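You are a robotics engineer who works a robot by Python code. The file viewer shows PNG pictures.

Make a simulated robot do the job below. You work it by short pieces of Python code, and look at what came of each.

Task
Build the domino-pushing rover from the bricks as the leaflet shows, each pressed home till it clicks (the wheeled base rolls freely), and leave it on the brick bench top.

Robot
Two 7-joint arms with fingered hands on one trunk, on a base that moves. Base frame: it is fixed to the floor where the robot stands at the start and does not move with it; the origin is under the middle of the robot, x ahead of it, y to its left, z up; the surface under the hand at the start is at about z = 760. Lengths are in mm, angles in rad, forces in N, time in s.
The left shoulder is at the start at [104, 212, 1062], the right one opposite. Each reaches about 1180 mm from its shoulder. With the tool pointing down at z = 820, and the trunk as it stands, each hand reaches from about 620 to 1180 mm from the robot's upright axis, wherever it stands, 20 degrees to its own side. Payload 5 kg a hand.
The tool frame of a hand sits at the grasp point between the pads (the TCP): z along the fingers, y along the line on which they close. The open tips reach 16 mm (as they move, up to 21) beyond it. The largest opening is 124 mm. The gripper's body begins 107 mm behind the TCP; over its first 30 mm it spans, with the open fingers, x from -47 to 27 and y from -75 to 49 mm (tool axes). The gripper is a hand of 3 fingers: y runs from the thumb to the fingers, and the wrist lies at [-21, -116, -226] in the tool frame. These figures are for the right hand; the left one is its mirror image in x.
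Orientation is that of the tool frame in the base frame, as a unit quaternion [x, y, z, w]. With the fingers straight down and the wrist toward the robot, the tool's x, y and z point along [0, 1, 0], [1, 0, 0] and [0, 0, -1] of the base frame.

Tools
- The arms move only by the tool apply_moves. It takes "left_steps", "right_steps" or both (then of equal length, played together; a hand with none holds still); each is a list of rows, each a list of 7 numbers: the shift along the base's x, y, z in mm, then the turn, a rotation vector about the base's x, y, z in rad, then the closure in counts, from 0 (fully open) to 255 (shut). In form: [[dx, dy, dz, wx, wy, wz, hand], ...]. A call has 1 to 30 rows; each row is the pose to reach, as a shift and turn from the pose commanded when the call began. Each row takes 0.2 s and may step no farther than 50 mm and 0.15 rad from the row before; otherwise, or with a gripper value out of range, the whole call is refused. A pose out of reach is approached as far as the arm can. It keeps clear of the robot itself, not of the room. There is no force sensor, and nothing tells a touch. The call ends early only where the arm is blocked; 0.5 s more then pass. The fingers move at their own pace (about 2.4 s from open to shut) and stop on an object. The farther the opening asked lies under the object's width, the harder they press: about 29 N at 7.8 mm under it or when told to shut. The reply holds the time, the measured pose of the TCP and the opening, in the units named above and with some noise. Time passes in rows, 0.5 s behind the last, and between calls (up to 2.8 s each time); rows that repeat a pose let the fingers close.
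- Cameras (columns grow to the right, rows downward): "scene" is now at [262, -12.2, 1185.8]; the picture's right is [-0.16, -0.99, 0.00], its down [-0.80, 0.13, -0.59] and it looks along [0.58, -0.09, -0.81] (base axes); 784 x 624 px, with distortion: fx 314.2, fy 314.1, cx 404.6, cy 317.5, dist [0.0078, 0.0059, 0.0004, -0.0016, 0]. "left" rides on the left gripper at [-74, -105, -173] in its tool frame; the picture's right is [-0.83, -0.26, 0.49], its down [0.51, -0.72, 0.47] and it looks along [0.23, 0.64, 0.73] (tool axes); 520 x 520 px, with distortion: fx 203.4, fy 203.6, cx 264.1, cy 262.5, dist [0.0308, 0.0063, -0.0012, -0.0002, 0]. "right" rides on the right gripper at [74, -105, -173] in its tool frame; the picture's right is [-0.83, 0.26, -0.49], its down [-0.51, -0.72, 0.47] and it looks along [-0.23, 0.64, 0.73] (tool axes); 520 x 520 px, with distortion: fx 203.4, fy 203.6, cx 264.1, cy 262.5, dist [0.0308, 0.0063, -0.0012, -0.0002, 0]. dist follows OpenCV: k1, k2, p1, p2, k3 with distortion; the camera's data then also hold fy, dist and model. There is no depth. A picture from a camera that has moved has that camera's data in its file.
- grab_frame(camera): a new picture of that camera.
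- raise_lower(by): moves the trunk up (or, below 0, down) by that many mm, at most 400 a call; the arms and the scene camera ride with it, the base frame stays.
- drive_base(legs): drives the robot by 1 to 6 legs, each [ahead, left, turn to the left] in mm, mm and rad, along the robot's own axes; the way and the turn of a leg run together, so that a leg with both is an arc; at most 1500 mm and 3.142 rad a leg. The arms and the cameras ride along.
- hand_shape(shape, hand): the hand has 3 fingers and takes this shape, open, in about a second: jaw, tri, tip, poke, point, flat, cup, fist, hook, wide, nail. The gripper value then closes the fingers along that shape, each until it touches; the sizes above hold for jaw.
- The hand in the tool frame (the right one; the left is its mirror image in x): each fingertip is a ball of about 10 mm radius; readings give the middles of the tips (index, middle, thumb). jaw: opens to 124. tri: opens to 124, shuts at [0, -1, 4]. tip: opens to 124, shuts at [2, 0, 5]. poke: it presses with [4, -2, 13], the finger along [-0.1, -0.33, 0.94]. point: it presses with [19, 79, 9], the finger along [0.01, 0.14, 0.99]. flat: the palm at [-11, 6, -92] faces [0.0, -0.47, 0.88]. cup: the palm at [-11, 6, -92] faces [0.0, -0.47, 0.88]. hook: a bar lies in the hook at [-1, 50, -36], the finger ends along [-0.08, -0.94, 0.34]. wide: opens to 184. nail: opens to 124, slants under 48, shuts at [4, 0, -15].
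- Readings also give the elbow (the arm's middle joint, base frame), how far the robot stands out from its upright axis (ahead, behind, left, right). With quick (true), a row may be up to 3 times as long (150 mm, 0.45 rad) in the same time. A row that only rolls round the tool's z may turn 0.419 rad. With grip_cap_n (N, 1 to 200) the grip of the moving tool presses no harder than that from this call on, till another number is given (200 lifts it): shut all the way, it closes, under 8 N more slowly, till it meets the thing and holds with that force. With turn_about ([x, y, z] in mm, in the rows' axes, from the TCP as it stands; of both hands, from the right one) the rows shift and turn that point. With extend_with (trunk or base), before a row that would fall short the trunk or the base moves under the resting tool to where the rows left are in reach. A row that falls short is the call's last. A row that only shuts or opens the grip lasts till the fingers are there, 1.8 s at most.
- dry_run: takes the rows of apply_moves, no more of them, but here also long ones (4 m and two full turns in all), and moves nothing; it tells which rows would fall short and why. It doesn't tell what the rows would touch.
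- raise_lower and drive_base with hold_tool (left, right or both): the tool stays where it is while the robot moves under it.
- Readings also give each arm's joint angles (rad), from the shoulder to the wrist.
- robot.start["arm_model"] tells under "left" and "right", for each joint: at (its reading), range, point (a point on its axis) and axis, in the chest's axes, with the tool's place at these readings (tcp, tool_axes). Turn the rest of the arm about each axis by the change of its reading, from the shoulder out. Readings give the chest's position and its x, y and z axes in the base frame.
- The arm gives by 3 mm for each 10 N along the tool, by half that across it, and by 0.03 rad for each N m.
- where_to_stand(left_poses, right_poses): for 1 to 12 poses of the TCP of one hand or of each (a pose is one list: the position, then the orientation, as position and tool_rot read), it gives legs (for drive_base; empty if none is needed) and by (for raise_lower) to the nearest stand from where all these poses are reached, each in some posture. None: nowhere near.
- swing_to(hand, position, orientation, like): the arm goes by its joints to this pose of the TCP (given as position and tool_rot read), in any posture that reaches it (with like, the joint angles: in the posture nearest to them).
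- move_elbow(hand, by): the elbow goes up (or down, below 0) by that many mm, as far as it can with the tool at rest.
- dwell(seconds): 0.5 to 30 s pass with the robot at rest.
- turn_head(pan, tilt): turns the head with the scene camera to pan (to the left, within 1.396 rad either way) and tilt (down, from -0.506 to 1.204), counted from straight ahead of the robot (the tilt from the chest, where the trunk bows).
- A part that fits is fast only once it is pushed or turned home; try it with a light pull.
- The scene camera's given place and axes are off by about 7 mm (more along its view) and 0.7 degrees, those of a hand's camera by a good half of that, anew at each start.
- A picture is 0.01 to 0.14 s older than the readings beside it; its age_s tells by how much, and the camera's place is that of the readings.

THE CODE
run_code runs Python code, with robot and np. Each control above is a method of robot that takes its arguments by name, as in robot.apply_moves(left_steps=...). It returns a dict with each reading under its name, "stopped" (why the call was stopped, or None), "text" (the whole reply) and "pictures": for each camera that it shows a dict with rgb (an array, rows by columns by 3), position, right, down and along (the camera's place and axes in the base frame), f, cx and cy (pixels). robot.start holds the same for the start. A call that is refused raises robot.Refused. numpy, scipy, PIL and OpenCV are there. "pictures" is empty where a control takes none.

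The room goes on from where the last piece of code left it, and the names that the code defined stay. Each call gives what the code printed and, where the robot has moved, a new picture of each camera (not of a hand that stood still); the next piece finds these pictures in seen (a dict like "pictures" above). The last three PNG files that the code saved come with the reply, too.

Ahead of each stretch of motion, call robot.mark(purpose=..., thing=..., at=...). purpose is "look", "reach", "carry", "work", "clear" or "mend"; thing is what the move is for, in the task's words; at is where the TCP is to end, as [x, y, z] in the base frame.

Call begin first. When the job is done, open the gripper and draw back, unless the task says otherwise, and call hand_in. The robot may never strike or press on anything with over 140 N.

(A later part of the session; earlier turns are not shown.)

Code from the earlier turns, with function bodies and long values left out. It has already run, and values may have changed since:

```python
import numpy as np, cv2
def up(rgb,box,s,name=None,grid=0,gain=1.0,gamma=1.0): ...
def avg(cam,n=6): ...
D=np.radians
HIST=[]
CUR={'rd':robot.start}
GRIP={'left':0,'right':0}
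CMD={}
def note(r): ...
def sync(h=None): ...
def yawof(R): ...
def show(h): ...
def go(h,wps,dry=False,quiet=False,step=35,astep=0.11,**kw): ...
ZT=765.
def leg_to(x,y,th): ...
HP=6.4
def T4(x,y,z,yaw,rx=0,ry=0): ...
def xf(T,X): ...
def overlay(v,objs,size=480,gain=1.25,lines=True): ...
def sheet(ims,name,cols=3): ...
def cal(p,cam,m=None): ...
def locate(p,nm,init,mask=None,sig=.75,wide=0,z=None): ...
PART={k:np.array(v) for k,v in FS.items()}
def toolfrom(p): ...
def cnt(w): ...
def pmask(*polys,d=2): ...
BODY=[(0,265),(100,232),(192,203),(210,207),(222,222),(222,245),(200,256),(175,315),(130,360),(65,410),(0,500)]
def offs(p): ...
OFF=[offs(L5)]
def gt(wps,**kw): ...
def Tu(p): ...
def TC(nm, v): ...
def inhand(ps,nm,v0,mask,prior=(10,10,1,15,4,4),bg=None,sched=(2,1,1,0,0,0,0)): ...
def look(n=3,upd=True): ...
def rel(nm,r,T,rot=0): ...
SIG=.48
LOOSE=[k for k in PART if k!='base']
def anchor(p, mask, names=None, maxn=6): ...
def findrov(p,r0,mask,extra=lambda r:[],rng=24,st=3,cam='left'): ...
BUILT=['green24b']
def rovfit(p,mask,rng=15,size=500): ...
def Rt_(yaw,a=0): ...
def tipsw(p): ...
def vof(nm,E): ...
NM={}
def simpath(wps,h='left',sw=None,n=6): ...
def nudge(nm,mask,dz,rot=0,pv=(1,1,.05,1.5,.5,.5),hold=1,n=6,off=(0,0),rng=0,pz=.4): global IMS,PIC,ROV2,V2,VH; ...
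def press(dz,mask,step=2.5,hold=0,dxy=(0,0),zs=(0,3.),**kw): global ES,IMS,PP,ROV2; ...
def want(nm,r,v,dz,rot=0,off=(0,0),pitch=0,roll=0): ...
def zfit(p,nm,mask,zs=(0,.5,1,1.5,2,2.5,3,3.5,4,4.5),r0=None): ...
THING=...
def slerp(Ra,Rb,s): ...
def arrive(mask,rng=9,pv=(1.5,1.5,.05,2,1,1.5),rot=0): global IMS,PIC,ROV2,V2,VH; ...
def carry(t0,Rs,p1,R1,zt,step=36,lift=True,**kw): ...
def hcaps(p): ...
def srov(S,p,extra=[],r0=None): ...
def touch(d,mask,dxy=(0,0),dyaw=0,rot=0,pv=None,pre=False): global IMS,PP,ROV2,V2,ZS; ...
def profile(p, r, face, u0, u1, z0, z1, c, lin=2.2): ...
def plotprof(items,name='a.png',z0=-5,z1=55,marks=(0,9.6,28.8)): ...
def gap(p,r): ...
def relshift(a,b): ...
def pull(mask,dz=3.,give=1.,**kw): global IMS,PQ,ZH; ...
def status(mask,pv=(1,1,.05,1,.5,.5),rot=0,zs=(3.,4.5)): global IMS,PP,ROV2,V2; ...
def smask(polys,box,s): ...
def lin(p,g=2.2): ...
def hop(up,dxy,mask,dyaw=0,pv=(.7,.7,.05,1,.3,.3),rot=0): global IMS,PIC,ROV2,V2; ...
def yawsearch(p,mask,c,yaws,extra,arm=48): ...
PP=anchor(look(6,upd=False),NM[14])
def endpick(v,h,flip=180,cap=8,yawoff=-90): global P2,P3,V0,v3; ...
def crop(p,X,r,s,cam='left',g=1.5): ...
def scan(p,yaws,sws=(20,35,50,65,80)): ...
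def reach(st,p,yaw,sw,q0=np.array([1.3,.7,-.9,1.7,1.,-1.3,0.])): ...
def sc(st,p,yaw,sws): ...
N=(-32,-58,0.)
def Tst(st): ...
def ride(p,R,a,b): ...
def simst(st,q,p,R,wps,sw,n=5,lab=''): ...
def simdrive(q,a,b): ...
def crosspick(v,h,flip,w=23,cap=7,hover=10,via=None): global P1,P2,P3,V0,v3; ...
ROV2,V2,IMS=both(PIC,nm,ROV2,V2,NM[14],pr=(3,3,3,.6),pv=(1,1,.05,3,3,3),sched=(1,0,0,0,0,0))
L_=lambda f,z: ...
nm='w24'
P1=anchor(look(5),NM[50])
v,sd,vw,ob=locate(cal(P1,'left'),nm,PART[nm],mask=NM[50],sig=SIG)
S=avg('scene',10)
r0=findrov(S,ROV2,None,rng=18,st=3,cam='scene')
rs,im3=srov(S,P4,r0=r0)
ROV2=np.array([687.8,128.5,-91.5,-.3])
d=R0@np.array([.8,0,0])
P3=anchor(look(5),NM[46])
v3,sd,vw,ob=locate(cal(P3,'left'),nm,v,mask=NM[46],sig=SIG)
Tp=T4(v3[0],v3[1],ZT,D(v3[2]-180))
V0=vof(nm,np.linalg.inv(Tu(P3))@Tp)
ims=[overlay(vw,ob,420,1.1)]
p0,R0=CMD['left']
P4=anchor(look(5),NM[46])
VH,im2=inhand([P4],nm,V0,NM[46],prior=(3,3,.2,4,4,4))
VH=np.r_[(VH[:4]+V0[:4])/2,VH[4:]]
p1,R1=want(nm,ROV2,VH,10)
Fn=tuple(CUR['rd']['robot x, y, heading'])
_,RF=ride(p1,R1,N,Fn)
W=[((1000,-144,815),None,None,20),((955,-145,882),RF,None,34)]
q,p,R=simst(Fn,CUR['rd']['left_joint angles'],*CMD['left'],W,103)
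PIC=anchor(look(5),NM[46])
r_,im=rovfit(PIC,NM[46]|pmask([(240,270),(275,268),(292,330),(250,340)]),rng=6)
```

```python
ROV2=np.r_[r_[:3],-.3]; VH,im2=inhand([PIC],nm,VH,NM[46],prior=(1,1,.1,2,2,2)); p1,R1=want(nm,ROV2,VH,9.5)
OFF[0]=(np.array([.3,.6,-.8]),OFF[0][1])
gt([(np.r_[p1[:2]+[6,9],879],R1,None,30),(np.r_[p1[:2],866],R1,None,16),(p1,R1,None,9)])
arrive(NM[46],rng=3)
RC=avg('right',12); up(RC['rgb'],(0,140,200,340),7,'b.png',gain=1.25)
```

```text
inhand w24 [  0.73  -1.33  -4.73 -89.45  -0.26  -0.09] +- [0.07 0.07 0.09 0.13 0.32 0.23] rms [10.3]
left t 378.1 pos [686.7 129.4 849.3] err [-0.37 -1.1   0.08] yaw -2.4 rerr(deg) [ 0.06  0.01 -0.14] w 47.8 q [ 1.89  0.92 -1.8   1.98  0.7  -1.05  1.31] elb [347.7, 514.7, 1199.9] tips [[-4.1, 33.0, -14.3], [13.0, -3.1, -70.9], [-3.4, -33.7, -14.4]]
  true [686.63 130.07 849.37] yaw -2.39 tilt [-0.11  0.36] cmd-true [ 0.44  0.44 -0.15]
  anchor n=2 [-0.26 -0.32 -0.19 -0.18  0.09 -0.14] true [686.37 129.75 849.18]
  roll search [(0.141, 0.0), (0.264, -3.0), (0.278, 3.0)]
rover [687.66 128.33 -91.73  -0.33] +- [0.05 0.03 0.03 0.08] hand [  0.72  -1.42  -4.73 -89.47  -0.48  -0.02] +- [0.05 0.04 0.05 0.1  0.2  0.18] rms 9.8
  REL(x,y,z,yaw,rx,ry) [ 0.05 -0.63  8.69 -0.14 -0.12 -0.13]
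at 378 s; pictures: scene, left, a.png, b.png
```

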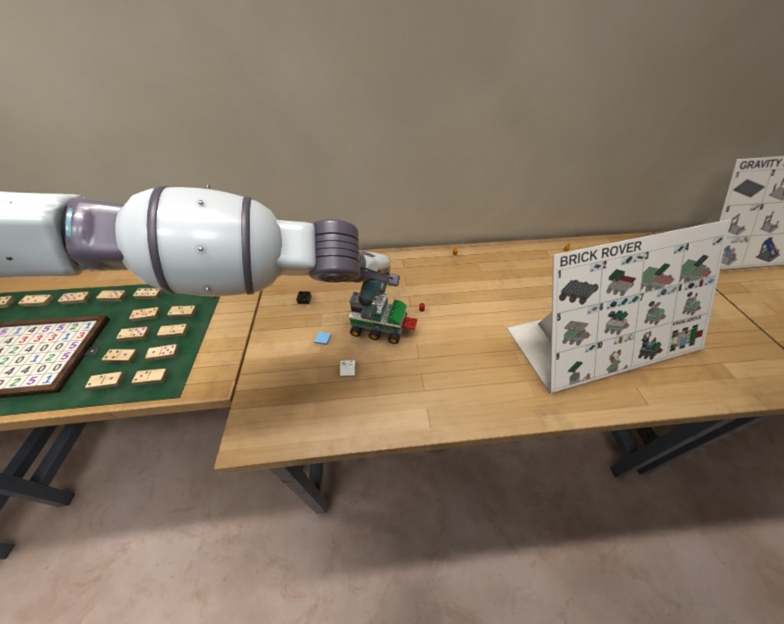

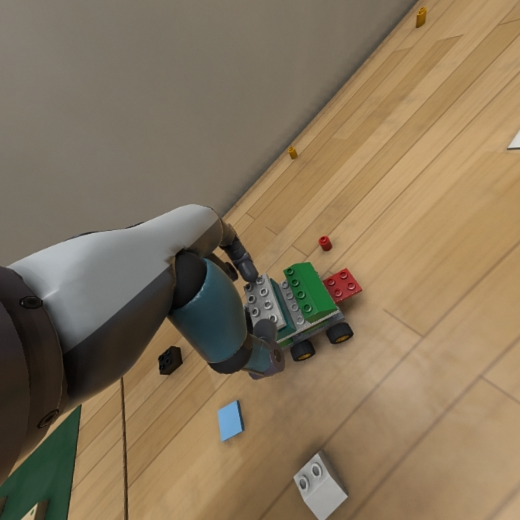

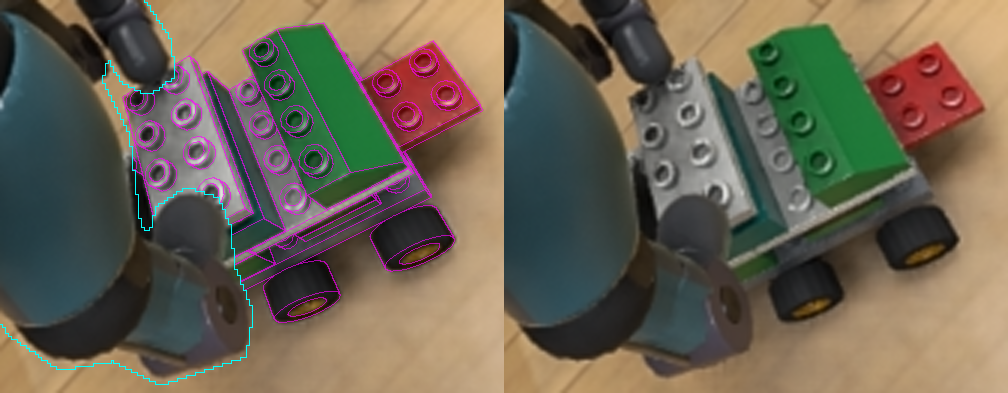

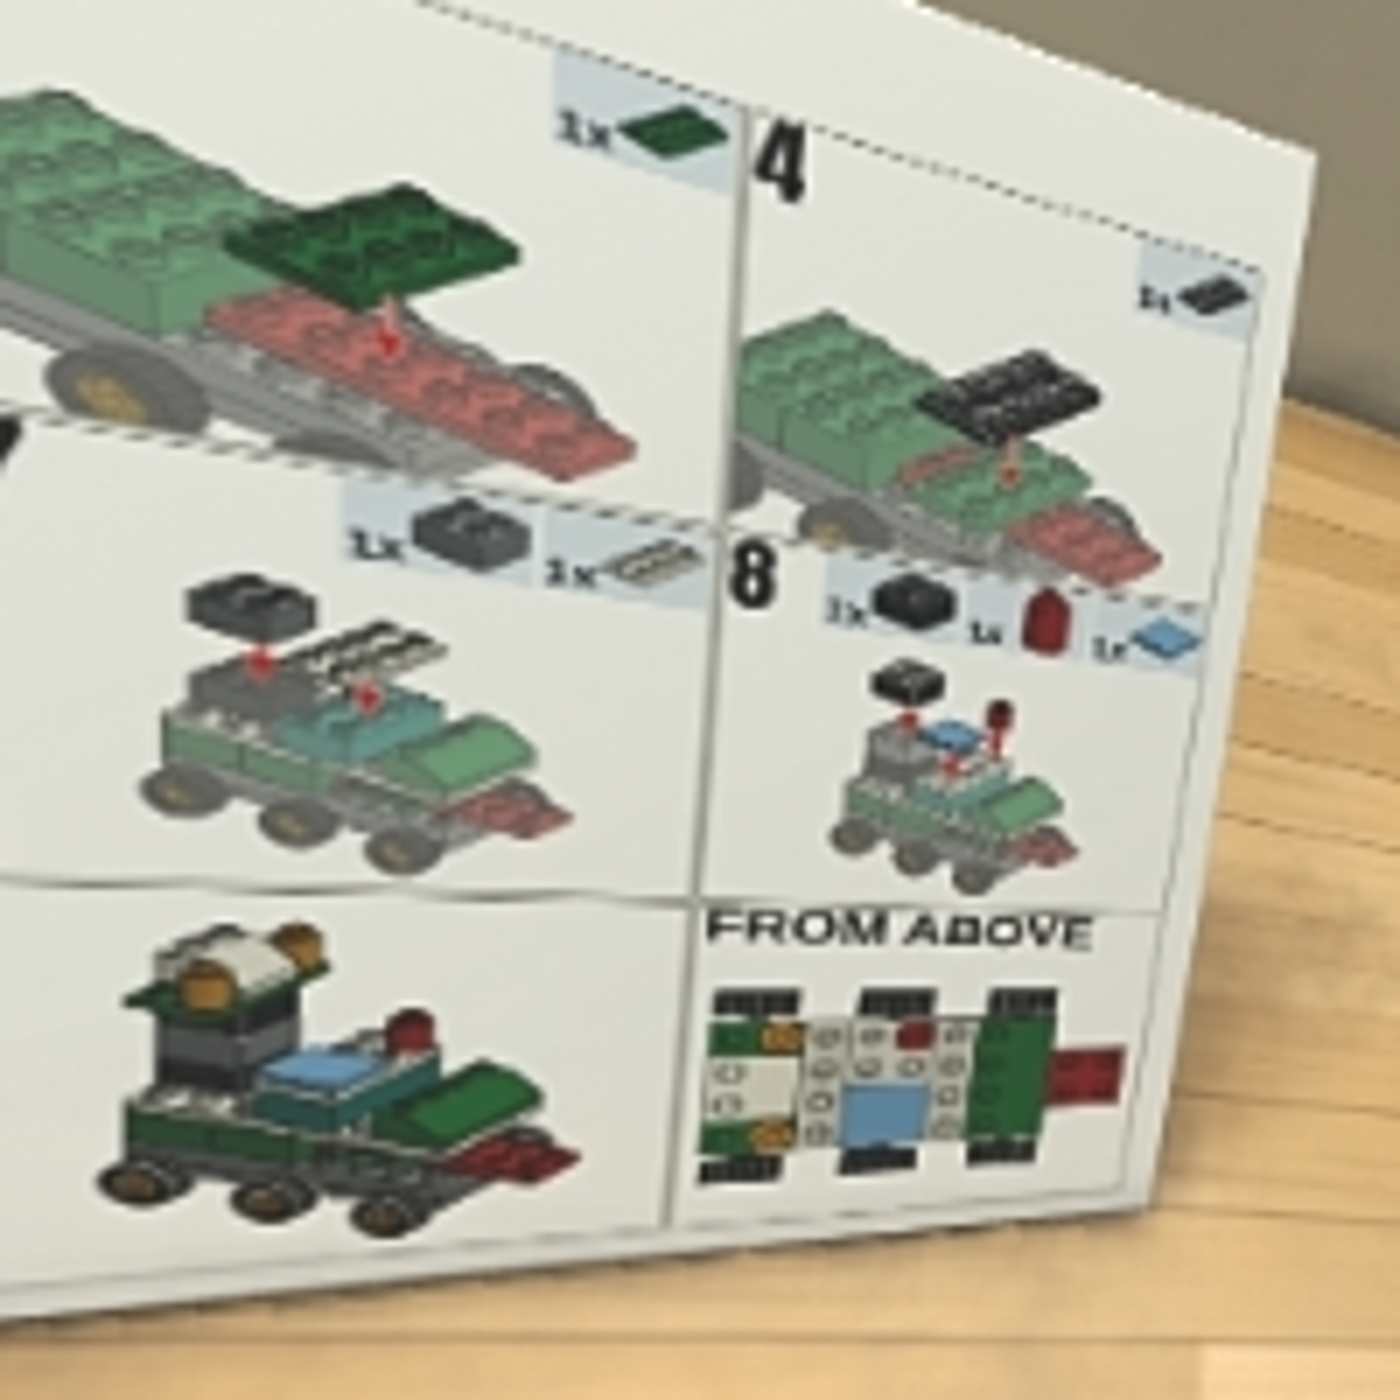

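```python
VH=.7*V2+.3*VH
e=nudge(nm,NM[46],5.3,hold=0,pv=(1,1,.05,1,.5,.5),pz=.3,off=(0,.3)); print(e); sheet(IMS,'a.png',2)
```

```text
true [687.05 129.58 845.27] yaw -2.46 tilt [-0.09  0.33] cmd-true [0.94 0.91 0.57]
  anchor n=2 [-0.11  0.3   0.37  0.31 -0.03  0.07] true [686.94 129.88 845.64]
rover [687.45 128.22 -91.81  -0.3 ] +- [0.05 0.03 0.03 0.08] hand [  0.71  -1.46  -4.73 -89.45  -0.68  -0.07] +- [0.05 0.04 0.05 0.1  0.22 0.18] rms 10.1
  REL(x,y,z,yaw,rx,ry) [-0.17  0.13  5.1  -0.1  -0.04 -0.34]
[-0.19  0.13  5.1  -0.11 -0.04 -0.28]
at 379 s; pictures: scene, left, a.png
```

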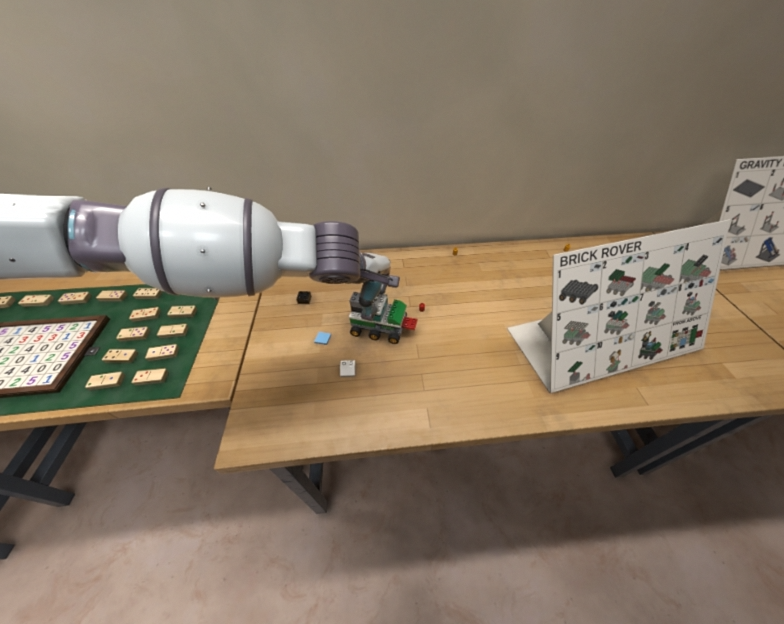

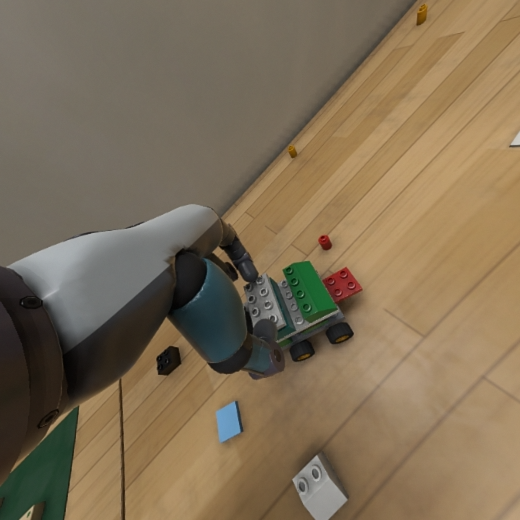

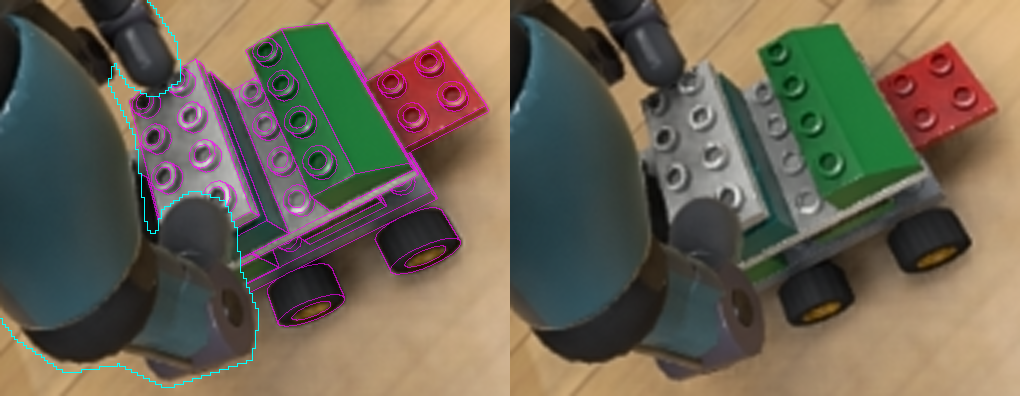

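```python
touch(4.4,NM[46],dxy=(.1,0),pv=(.5,.5,.05,.5,.5,.5))
e=rel(nm,ROV2,Tu(PP)@TC(nm,V2))
if e[2]<3.7 and np.hypot(*e[:2])<.6:
    press(17.5,NM[46],2.6,hold=1,grip_cap_n=15); zfit(PP,nm,NM[46],zs=(-1,-.5,0,.5,1,1.5,2,2.5,3,3.5)); sheet(IMS,'a.png',2)
```

```text
true [687.73 129.34 842.92] yaw -2.43 tilt [0.02 0.34] cmd-true [ 0.26  1.05 -1.48]
  anchor n=2 [-0.49  0.05  0.09  0.09  0.08  0.07] true [687.23 129.39 843.01]
rover [687.28 127.79 -91.9   -0.15] +- [0.05 0.03 0.03 0.08] hand [  0.84  -1.26  -4.75 -89.38   0.19  -0.51] +- [0.05 0.04 0.05 0.11 0.21 0.18] rms 10.2
  REL(x,y,z,yaw,rx,ry) [-0.37  0.76  2.32  0.1   0.52  0.54]
   force about -1 N
rover [687.3  127.79 -91.91  -0.19] SEAT w24 [-0.02  0.26  3.    0.19  0.05  0.06] +- [0.05 0.05 0.02 0.1  0.09 0.09] rms 10.2
rover [687.31 127.8  -91.91  -0.21] SEAT w24 [ 0.56 -0.61  4.5   0.26 -0.04 -0.01] +- [0.05 0.05 0.02 0.1  0.09 0.09] rms 10.2
at 380 s; pictures: scene, a.png
```

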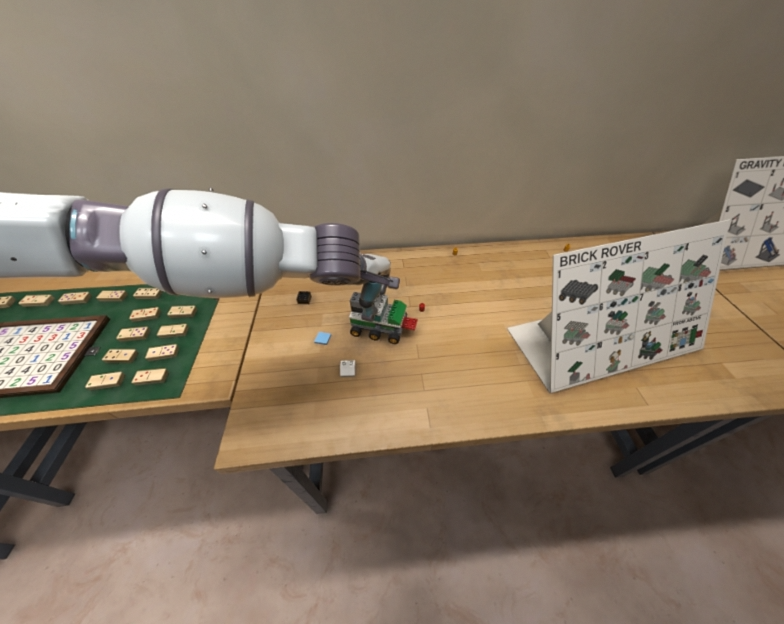

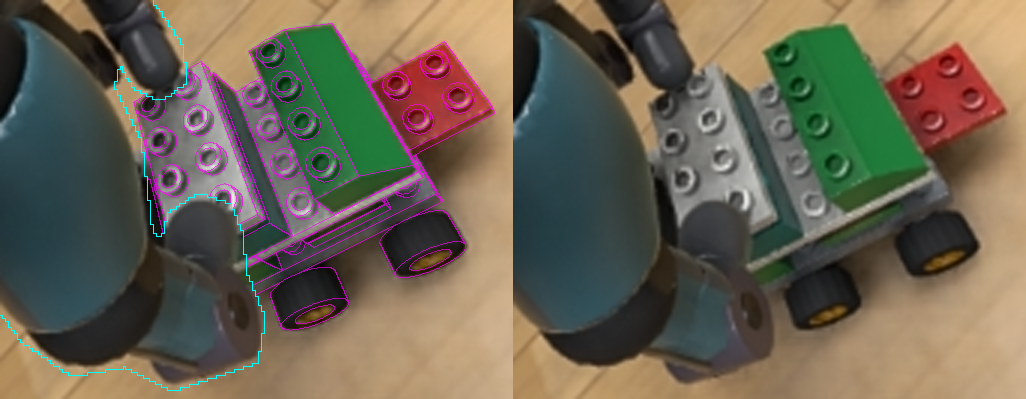

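```python
press(17,NM[46],2.6,hold=1,grip_cap_n=15); zfit(PP,nm,NM[46],zs=(-1,-.5,0,.5,1,1.5,2,2.5,3,3.5)); sheet(IMS,'a.png',2)
```

```text
true [687.79 128.77 837.54] yaw -2.22 tilt [0.72 0.06] cmd-true [  0.2    1.62 -13.1 ]
  anchor n=2 [-0.58 -0.23 -0.04  0.02  0.03  0.05] true [687.21 128.54 837.5 ]
  roll search [(0.18, 1.5), (0.2, 0.0), (0.295, 3.0), (0.304, -1.5)]
rover [687.6  127.02 -91.81  -0.74] SEAT w24 [0.07 0.02 0.06 0.25 0.56 0.52] +- [0.04 0.04 0.09 0.11 0.16 0.18] rms 10.3
rover [687.59 127.02 -91.81  -0.72] SEAT w24 [0.07 0.02 0.13 0.26 0.53 0.54] +- [0.04 0.04 0.09 0.11 0.16 0.18] rms 10.3
   hand z 837.50, force about 37 N, w 46.9 tips [[-3.2, 34.0, -14.9], [13.0, -3.1, -70.9], [-2.8, -34.9, -16.6]]
   zfit [0.46 0.4  0.4  0.45 0.52 0.6  0.66 0.71 0.75 0.76] -> -0.22
at 382 s; pictures: scene, left, a.png
```

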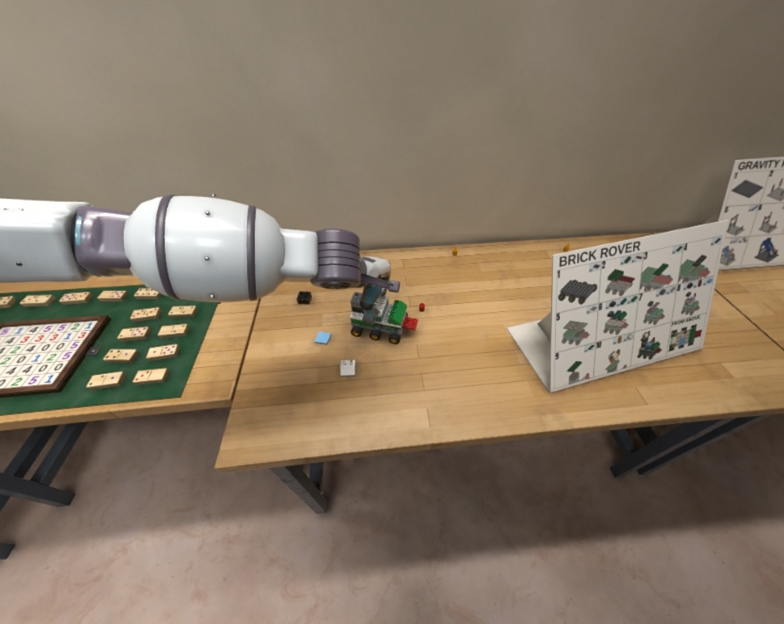

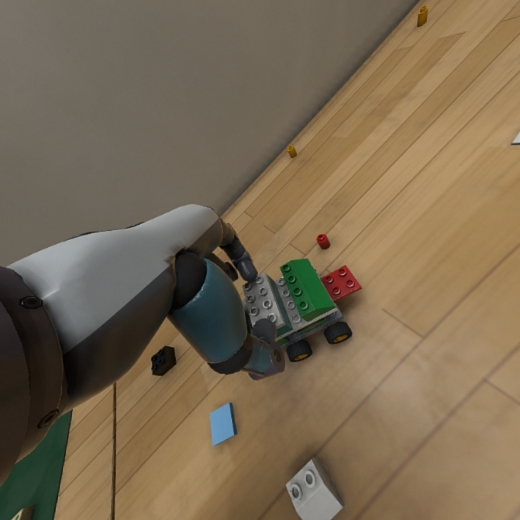

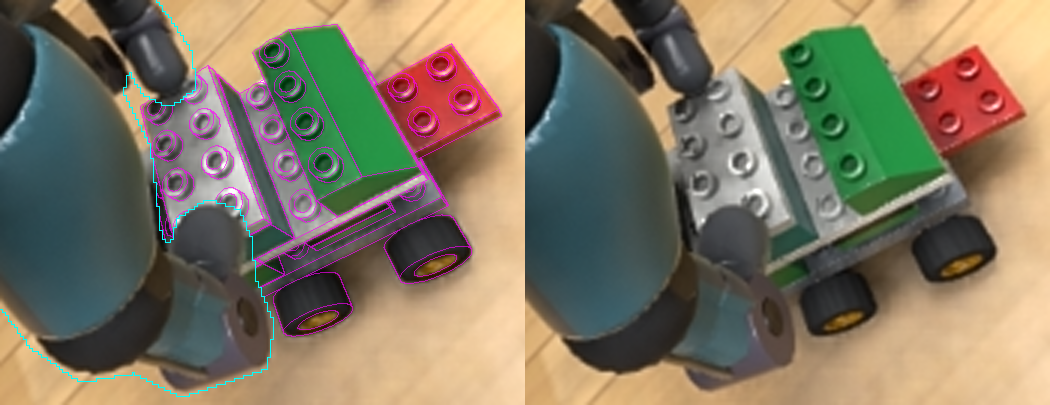

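```python
BUILT.append(nm)
x=pull(NM[46],dz=2.5,give=2.,grip_cap_n=10); sheet(IMS,'a.png',2); show('left')
v=PART['blue']; R=Rt_(v[2]+.5,1.5); xy=v[:2]-(R@np.array([-3.,-1.2,-3]))[:2]; t0,Rs=toolfrom(PQ)
L_=lambda f,z:np.r_[t0[:2]*(1-f)+xy*f,z]
W=[(np.r_[t0[:2],852],None,None,7),(L_(.02,872)+[-6,0,0],None,None,14),(L_(.35,872)+[-22,0,0],R,cnt(43),30),(L_(.85,822)+[-6,0,0],R,None,36),(np.r_[xy,ZT+28],R,None,24),(np.r_[xy,ZT+12],R,None,16)]
simpath(W+[(np.r_[xy,ZT-2],R,None)])
for r in HIST:
    if 144<r['t']<152: print(r['t'],np.round(r['left_position'],1),r['left_width'],r['left_fingertips'])
```

```text
true [687.15 130.1  840.22] yaw -1.99 tilt [0.1  0.29] cmd-true [0.84 0.29 0.88]
  anchor n=2 [-0.17 -0.11  0.14  0.12 -0.02 -0.1 ] true [686.98 129.98 840.36]
  roll search [(0.166, -1.5), (0.221, -3.0), (0.237, 0.0), (0.31, -4.5)]
rover x,y,yaw,dz,roll,pitch [686.58 128.1  -91.15  -0.01  -0.47  -0.58] rms 10.2
   hand rose 0.9 over its seat height; part rose -0.0
left t 382.6 pos [686.9 129.7 840. ] err [-1.09 -0.69 -1.1 ] yaw -1.9 rerr(deg) [-0.09 -0.14  0.21] w 47.5 q [ 1.87  0.92 -1.8   1.97  0.68 -1.04  1.33] elb [345.5, 512.9, 1198.9] tips [[-2.8, 32.8, -13.6], [13.0, -3.1, -70.9], [-2.3, -33.9, -14.8]]
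  sim [686.98 129.98 852.  ] True [ 1.89  0.92 -1.8   1.98  0.7  -1.06  1.32] sw 98 leaf/wall/bench/rover [290. 236. 252. 175.]
  sim [679.65 132.54 872.  ] True [ 1.92  0.94 -1.79  2.02  0.73 -1.08  1.31] sw 97 leaf/wall/bench/rover [292. 238. 264. 187.]
  sim [641.72 174.8  872.  ] True [ 1.9   1.06 -1.8   2.12  0.65 -1.1   1.37] sw 98 leaf/wall/bench/rover [305. 247. 278. 207.]
  sim [624.49 238.81 822.  ] True [ 1.75  1.18 -1.74  2.1   0.57 -0.98  1.31] sw 99 leaf/wall/bench/rover [358. 263. 228. 203.]
  sim [620.52 258.02 786.88] True [ 1.62  1.19 -1.67  2.05  0.52 -0.93  1.29] sw 99 leaf/wall/bench/rover [414. 261. 192. 188.]
  sim [620.52 258.02 770.88] True [ 1.6   1.18 -1.67  2.03  0.49 -0.91  1.31] sw 99 leaf/wall/bench/rover [430. 261. 176. 179.]
  sim [620.52 258.02 756.88] True [ 1.58  1.17 -1.68  2.02  0.46 -0.9   1.33] sw 100 leaf/wall/bench/rover [431. 261. 162. 171.]
145.7 [424.5 239.3 785.8] 43.2 [[-2.9, 30.2, -15.2], [13.6, -4.1, -57.9], [-1.8, -33.7, -15.5]]
147.0 [424.4 238.9 757.4] 43.8 [[-3.8, 32.5, -15.3], [12.3, -4.6, -56.1], [-3.3, -32.0, -16.7]]
147.9 [424.6 238.9 755.5] 43.7 [[-3.3, 32.4, -15.3], [12.3, -4.6, -56.1], [-3.3, -32.0, -16.7]]
150.0 [424.6 239.4 755.8] 25.0 [[-4.8, 22.1, -13.8], [12.9, -4.5, -66.3], [-3.6, -24.8, -16.2]]
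150.8 [425.9 238.5 770.9] 24.4 [[-4.8, 22.1, -13.8], [12.4, -4.4, -69.2], [-3.0, -24.5, -15.7]]
at 383 s; pictures: scene, left, a.png
```

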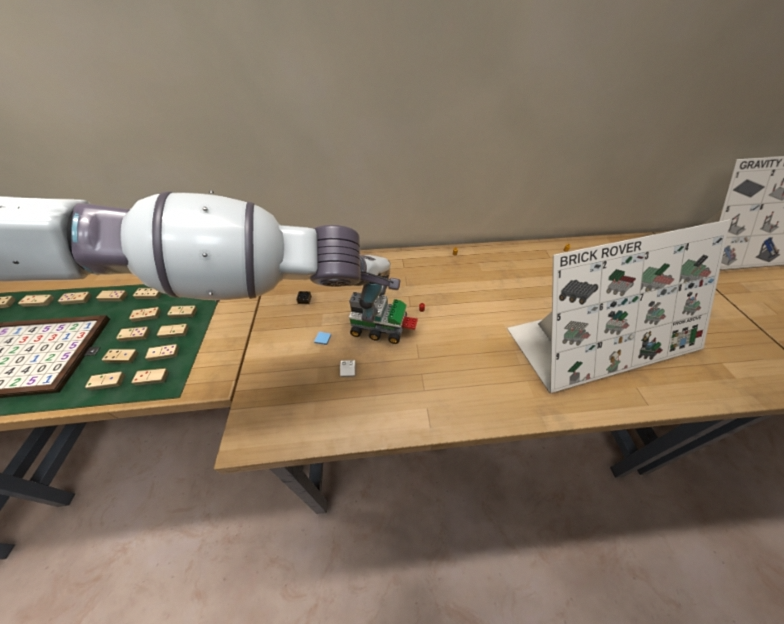

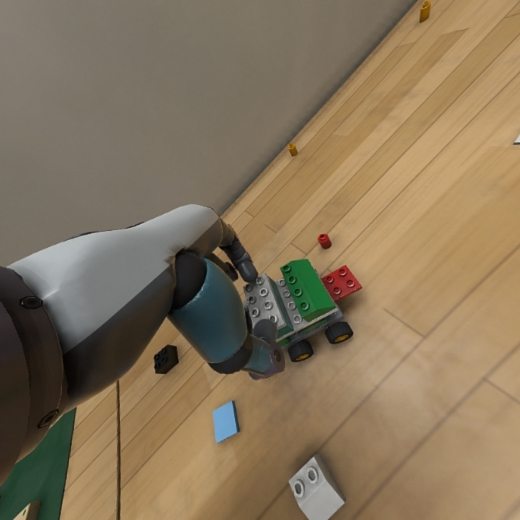

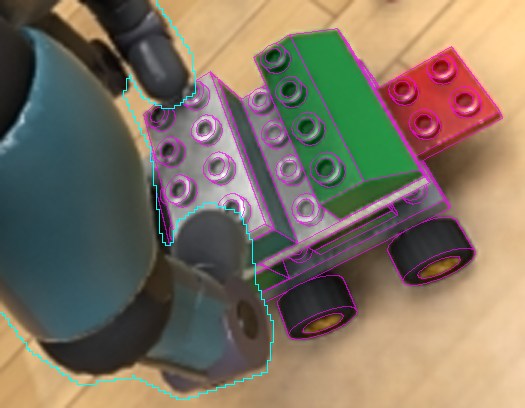

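```python
x=pull(NM[46],dz=5,give=2.,grip_cap_n=10); sheet(IMS,'a.png',2)
```

```text
true [687.72 129.24 842.45] yaw -1.93 tilt [0.08 0.3 ] cmd-true [0.27 1.15 1.15]
  anchor n=2 [-0.33  0.22  0.31  0.23  0.07 -0.06] true [687.39 129.46 842.76]
  roll search [(0.241, -1.5), (0.27, 0.0), (0.284, -3.0), (0.358, -4.5)]
rover x,y,yaw,dz,roll,pitch [686.88 127.58 -91.02   2.45  -0.54  -0.53] rms 10.5
   hand rose 3.3 over its seat height; part rose 2.5
at 383 s; pictures: scene, a.png
```

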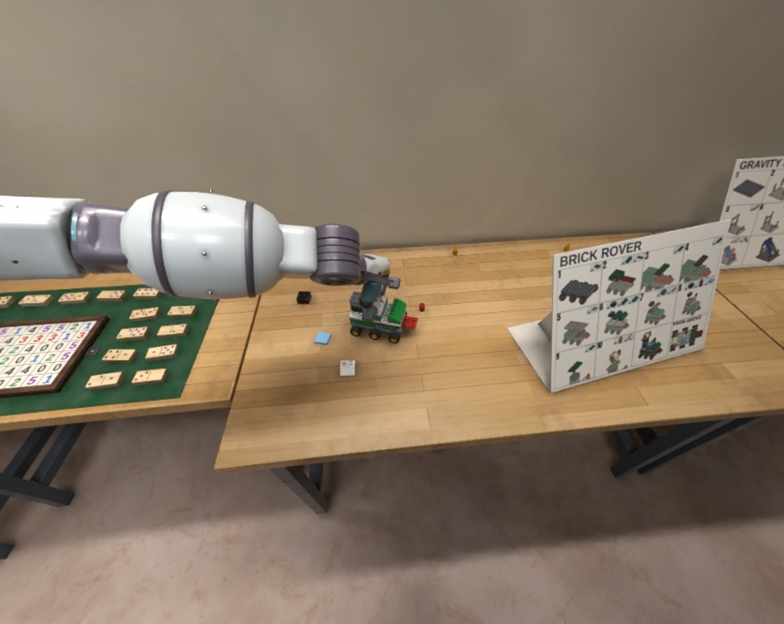

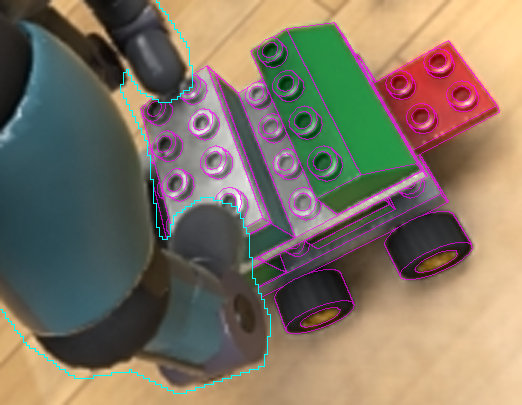

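```python
p0,R0=CMD['left']; robot.mark(purpose='clear',thing=THING[nm],at=[687.,130.,872.])
go('left',[(p0+[0,0,-4.2],None,None,2.2),(p0+[0,0,-2],None,cnt(52)),(None,None,None)],quiet=True)
nm='blue'; LOOSE.remove(nm); robot.mark(purpose='reach',thing=THING[nm],at=[float(xy[0]),float(xy[1]),float(ZT-1.7)])
OFF[0]=(np.array([.3,.6,.3]),np.eye(3)); W[1]=(W[1][0]+[0,0,2],)+W[1][1:]; W[2]=(W[2][0]+[0,0,2],)+W[2][1:]
gt(W)
P1=anchor(look(6),NM[43]); OFF[0]=offs(P1)
v,sd,vw,ob=locate(cal(P1,'left'),nm,PART[nm],mask=NM[43],sig=SIG); print(v,sd,PART[nm]); Tp=T4(v[0],v[1],ZT,D(v[2])); print(xf(np.linalg.inv(Tp),tipsw(P1)))
r_,im=rovfit(P1,NM[43],rng=9); sheet([overlay(vw,ob,gain=1.2)]+im,'a.png',2)
```

```text
left t 387.9 pos [619.8 257.5 771.6] err [-1.02 -1.12  0.42] yaw 1.1 rerr(deg) [ 0.07 -0.04 -0.22] w 42.6 q [ 1.75  1.17 -1.86  2.03  0.47 -0.88  1.39] elb [243.5, 582.5, 1188.5] tips [[-4.4, 31.4, -15.1], [12.8, -3.7, -56.9], [-2.4, -32.0, -15.8]]
  true [619.48 257.53 771.63] yaw 1.20 tilt [1.59 0.1 ] cmd-true [ 1.34  1.09 -0.46]
  anchor n=1 [ 0.28  0.89 -0.01 -0.   -0.   -0.09] true [619.76 258.42 771.62]
[620.72 255.82   1.01] [0.05 0.04 0.22] [619.31 254.99   0.85]
[[ 30.07  -1.7   28.71]
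 [-33.33   0.09  27.65]]
  roll search [(0.315, 0.0), (0.338, -3.0), (0.529, -6.0), (0.55, 3.0)]
rover [687.25 128.5  -91.31   0.02] rms 10.1
at 388 s; pictures: scene, left, a.png
```

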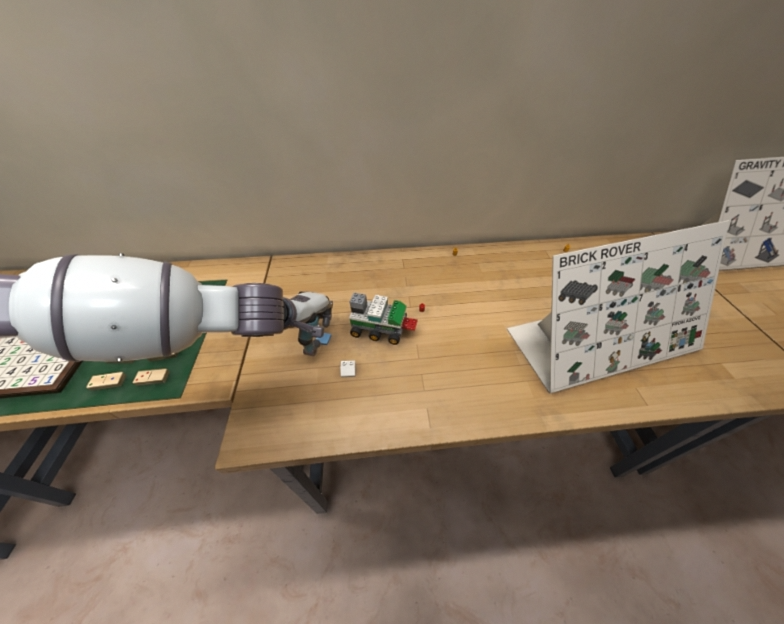

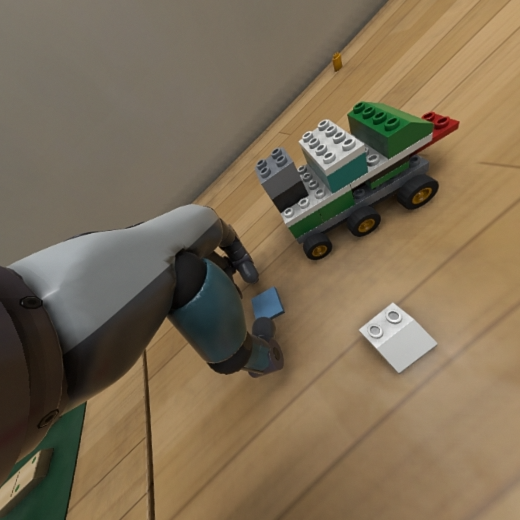

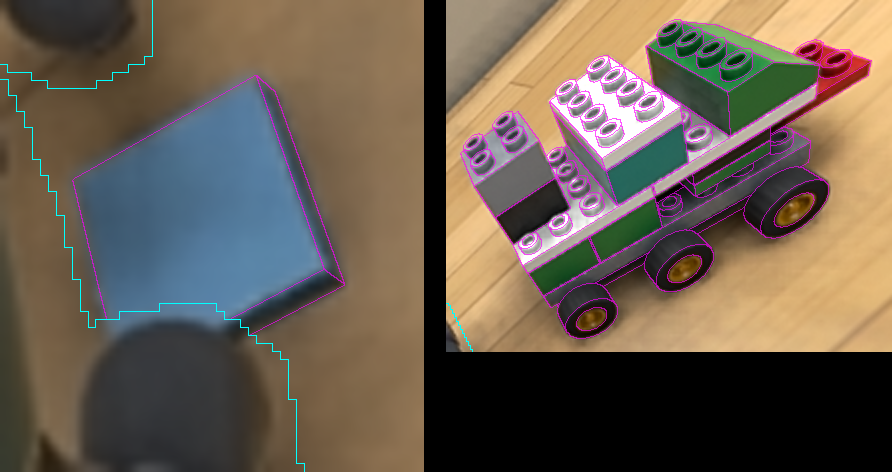

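```python
ROV2=np.r_[r_[:3],-.2]
R=Rt_(v[2]+1.,1.5); xy=v[:2]-(R@np.array([-2.9,-1.2,-3]))[:2]
gt([(np.r_[xy,ZT+2.5],R,None,6),(np.r_[xy,ZT-1.9],R,None,4.5)],quiet=True); P2=anchor(look(4),NM[43]); OFF[0]=offs(P2)
v2,sd,vw,ob=locate(cal(P2,'left'),nm,v,mask=NM[43],sig=SIG); Tp=T4(v2[0],v2[1],ZT,D(v2[2])); T_=xf(np.linalg.inv(Tp),tipsw(P2)); print(v2,T_)
ims=[overlay(vw,ob,420,1.2)]
if 12<T_[:,2].mean()<14.8 and abs(T_[:,0].mean())<2.5 and abs(T_[:,1].mean()+.6)<1.5:
    go('left',[(None,None,255),(None,None,None),(None,None,None)],grip_cap_n=6); P3=anchor(look(6),NM[25]); OFF[0]=offs(P3)
    v3,sd,vw,ob=locate(cal(P3,'left'),nm,v2,mask=NM[25],sig=SIG); Tp=T4(v3[0],v3[1],ZT,D(v3[2]-90)); print(v3,xf(np.linalg.inv(Tp),tipsw(P3)))
    V0=vof(nm,np.linalg.inv(Tu(P3))@Tp); print('V0',V0); ims.append(overlay(vw,ob,420,1.2))
    robot.mark(purpose='carry',thing=THING[nm],at=[671.,131.,841.])
    p0,R0=CMD['left']; r=go('left',[(p0+[0,0,16],None,None,8)]); P4=anchor(look(6),NM[25]); OFF[0]=offs(P4)
    VH,im2=inhand([P4],nm,V0,NM[25],prior=(3,3,.2,4,5,5)); ims+=im2
sheet(ims,'a.png',3)
```

```text
true [621.07 259.73 757.97] yaw 2.33 tilt [1.61 0.07] cmd-true [ 1.89 -0.77 -1.44]
  anchor n=1 [ 0.38  0.11  0.07 -0.02  0.03  0.08] true [621.45 259.84 758.04]
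[620.27 255.93   1.47] [[ 32.3   -0.05  15.14]
 [-31.12   1.    14.06]]
left t 390.9 pos [621.5 259.9 758.1] err [-1.45  0.94  1.57] yaw 2.4 rerr(deg) [ 0.13 -0.29  0.18] w 23.9 q [ 1.72  1.15 -1.86  2.01  0.44 -0.88  1.42] elb [244.7, 579.8, 1177.4] tips [[-4.4, 20.9, -13.6], [13.0, -3.6, -68.5], [-3.0, -25.2, -15.9]]
  true [621.19 259.44 758.13] yaw 2.31 tilt [1.67 0.11] cmd-true [ 1.77 -0.48 -1.6 ]
  anchor n=1 [ 0.48  0.26  0.07 -0.03  0.04  0.07] true [621.67 259.7  758.2 ]
[619.93 255.39   1.88] [[  0.    22.41  13.53]
 [ -1.05 -23.74  14.49]]
V0 [ -1.81  -4.24   0.73 -90.43  -0.04   1.67]
left t 391.7 pos [621.9 258.9 771.5] err [-1.05 -0.06 -1.03] yaw 2.4 rerr(deg) [ 0.13 -0.29  0.18] w 23.9 q [ 1.76  1.16 -1.88  2.03  0.47 -0.89  1.41] elb [245.7, 582.4, 1188.9] tips [[-4.4, 20.9, -13.6], [12.7, -3.7, -70.3], [-3.0, -25.2, -15.9]]
  true [621.52 258.39 772.35] yaw 2.27 tilt [1.65 0.1 ] cmd-true [1.43 0.57 0.18]
  anchor n=1 [ 1.02  0.69  0.11 -0.03  0.03  0.09] true [622.55 259.08 772.45]
inhand blue [ -2.01  -4.41   0.73 -90.04  -1.42   1.74] +- [0.19 0.13 0.19 0.29 0.69 0.44] rms [5.3]
at 392 s; pictures: scene, left, a.png
```

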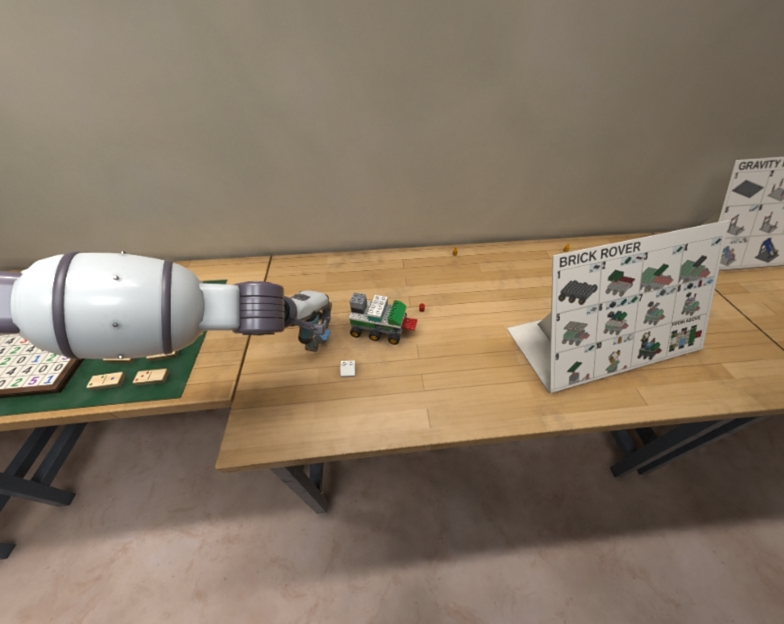

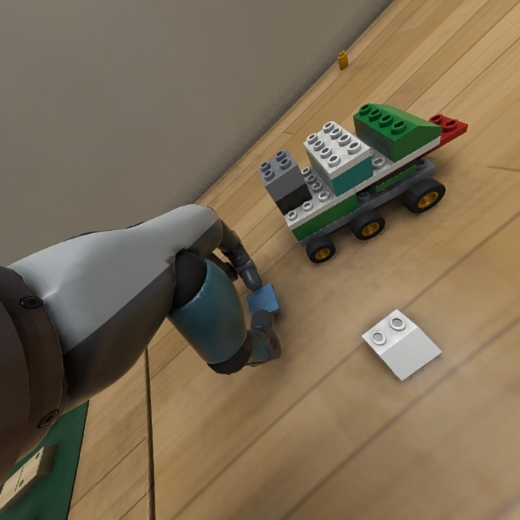

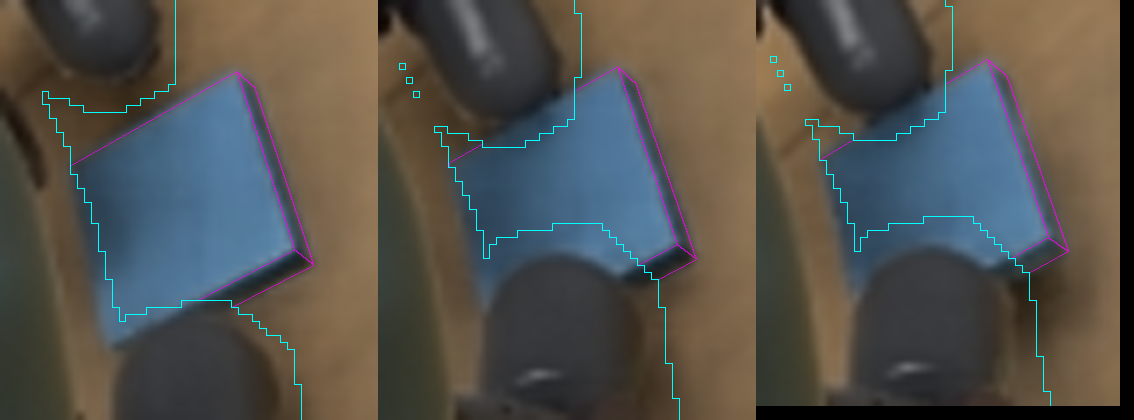

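```python
up(P4['rgb'],(215,240,305,385),8,'b.png',grid=10,gain=1.6)
```

```text
at 392 s; pictures: b.png
```

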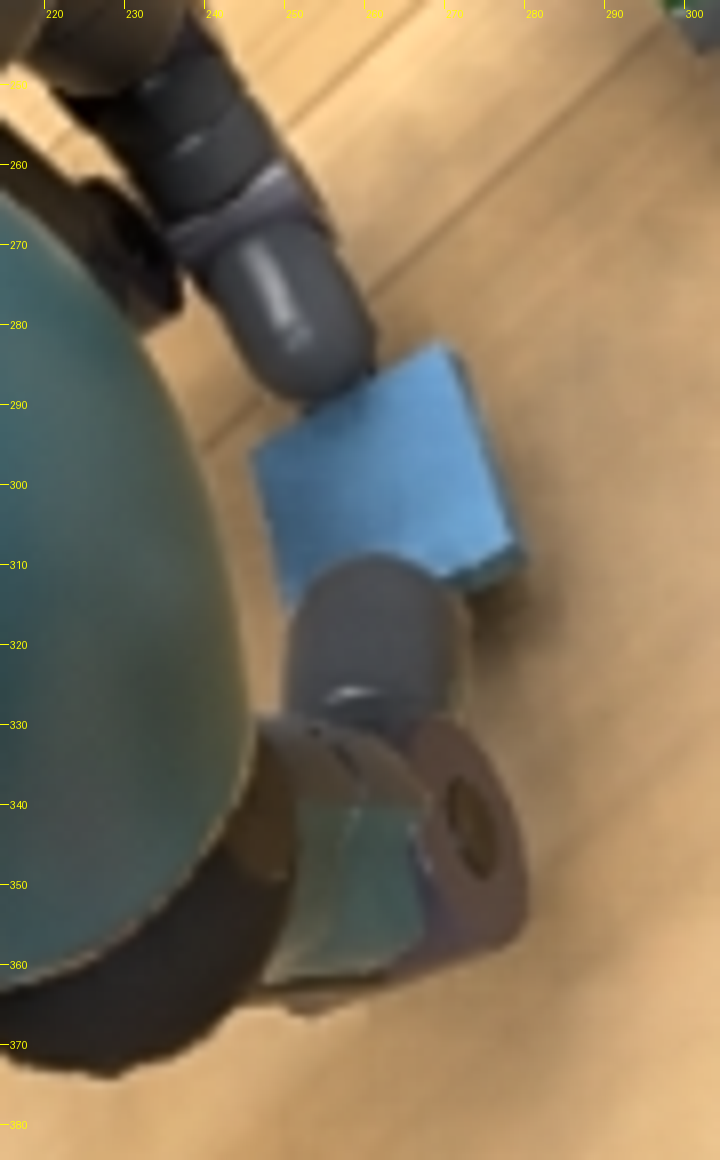

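```python
NM[24]=pmask(BODY,[(205,215),(226,222),(238,240),(250,259),(257,269),(261,280),(261,286),(252,291),(248,288),(243,282),(238,274),(237,279),(232,281),(212,262)],[(195,250),(215,263),(232,281),(239,297),(244,320),(246,329),(250,328),(250,317),(255,310),(261,308),(268,310),(272,317),(273,329),(279,339),(281,350),(278,358),(254,367),(245,365),(228,375),(212,372),(185,340)],d=1)
v3,sd,vw,ob=locate(cal(P3,'left'),nm,v3,mask=NM[24],sig=SIG); V0=vof(nm,np.linalg.inv(Tu(P3))@T4(v3[0],v3[1],ZT,D(v3[2]-90))); print('V0',V0)
VH,im2=inhand([P4],nm,V0,NM[24],prior=(3,3,.1,4,5,5)); sheet([overlay(vw,ob,420,1.2)]+im2,'b.png',2)
VH[4:]=(VH[4:]+V0[4:])/2; p1,R1=want(nm,ROV2,VH,9.5); print(p1,yawof(R1)); OFF[0]=(np.array([1.,.6,.2]),OFF[0][1])
gt([((620,240,810),None,None,22),((624,195,852),R1,None,32),((648,148,870),R1,None,30),(np.r_[p1[:2],866],R1,None,18),(p1,R1,None,8)])
arrive(NM[24],rng=3,pv=(1,1,.05,2,2,1.5))
```

```text
V0 [ -1.9   -4.28   0.73 -90.27  -0.04   1.67]
inhand blue [ -1.97  -4.36   0.73 -89.89  -0.78   1.54] +- [0.13 0.08 0.1  0.32 0.49 0.43] rms [5.8]
[673.45 133.21 851.15] -1.432440992140468
left t 394.2 pos [674.7 132.9 851.4] err [ 0.25 -0.91  0.05] yaw -1.3 rerr(deg) [0.05 0.08 0.24] w 23.9 q [ 1.87  0.94 -1.8   2.02  0.65 -1.07  1.36] elb [339.0, 521.3, 1200.5] tips [[-4.4, 20.9, -13.6], [12.7, -3.7, -70.3], [-3.0, -25.2, -15.9]]
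  true [674.46 132.69 851.7 ] yaw -1.33 tilt [1.29 0.33] cmd-true [-0.02  1.12 -0.35]
  anchor n=2 [ 0.28  0.56 -0.34 -0.14  0.04  0.37] true [674.75 133.25 851.36]
  roll search [(0.146, 0.0), (0.264, -3.0), (0.339, 3.0)]
rover [687.35 128.76 -91.24  -0.17] +- [0.04 0.03 0.02 0.07] hand [ -1.78  -4.31   0.74 -90.81   0.96   1.98] +- [0.09 0.07 0.05 0.28 0.58 0.57] rms 9.8
  REL(x,y,z,yaw,rx,ry) [ 0.05  1.39  9.7  -0.86 -0.72  1.3 ]
at 394 s; pictures: scene, left, b.png, a.png
```

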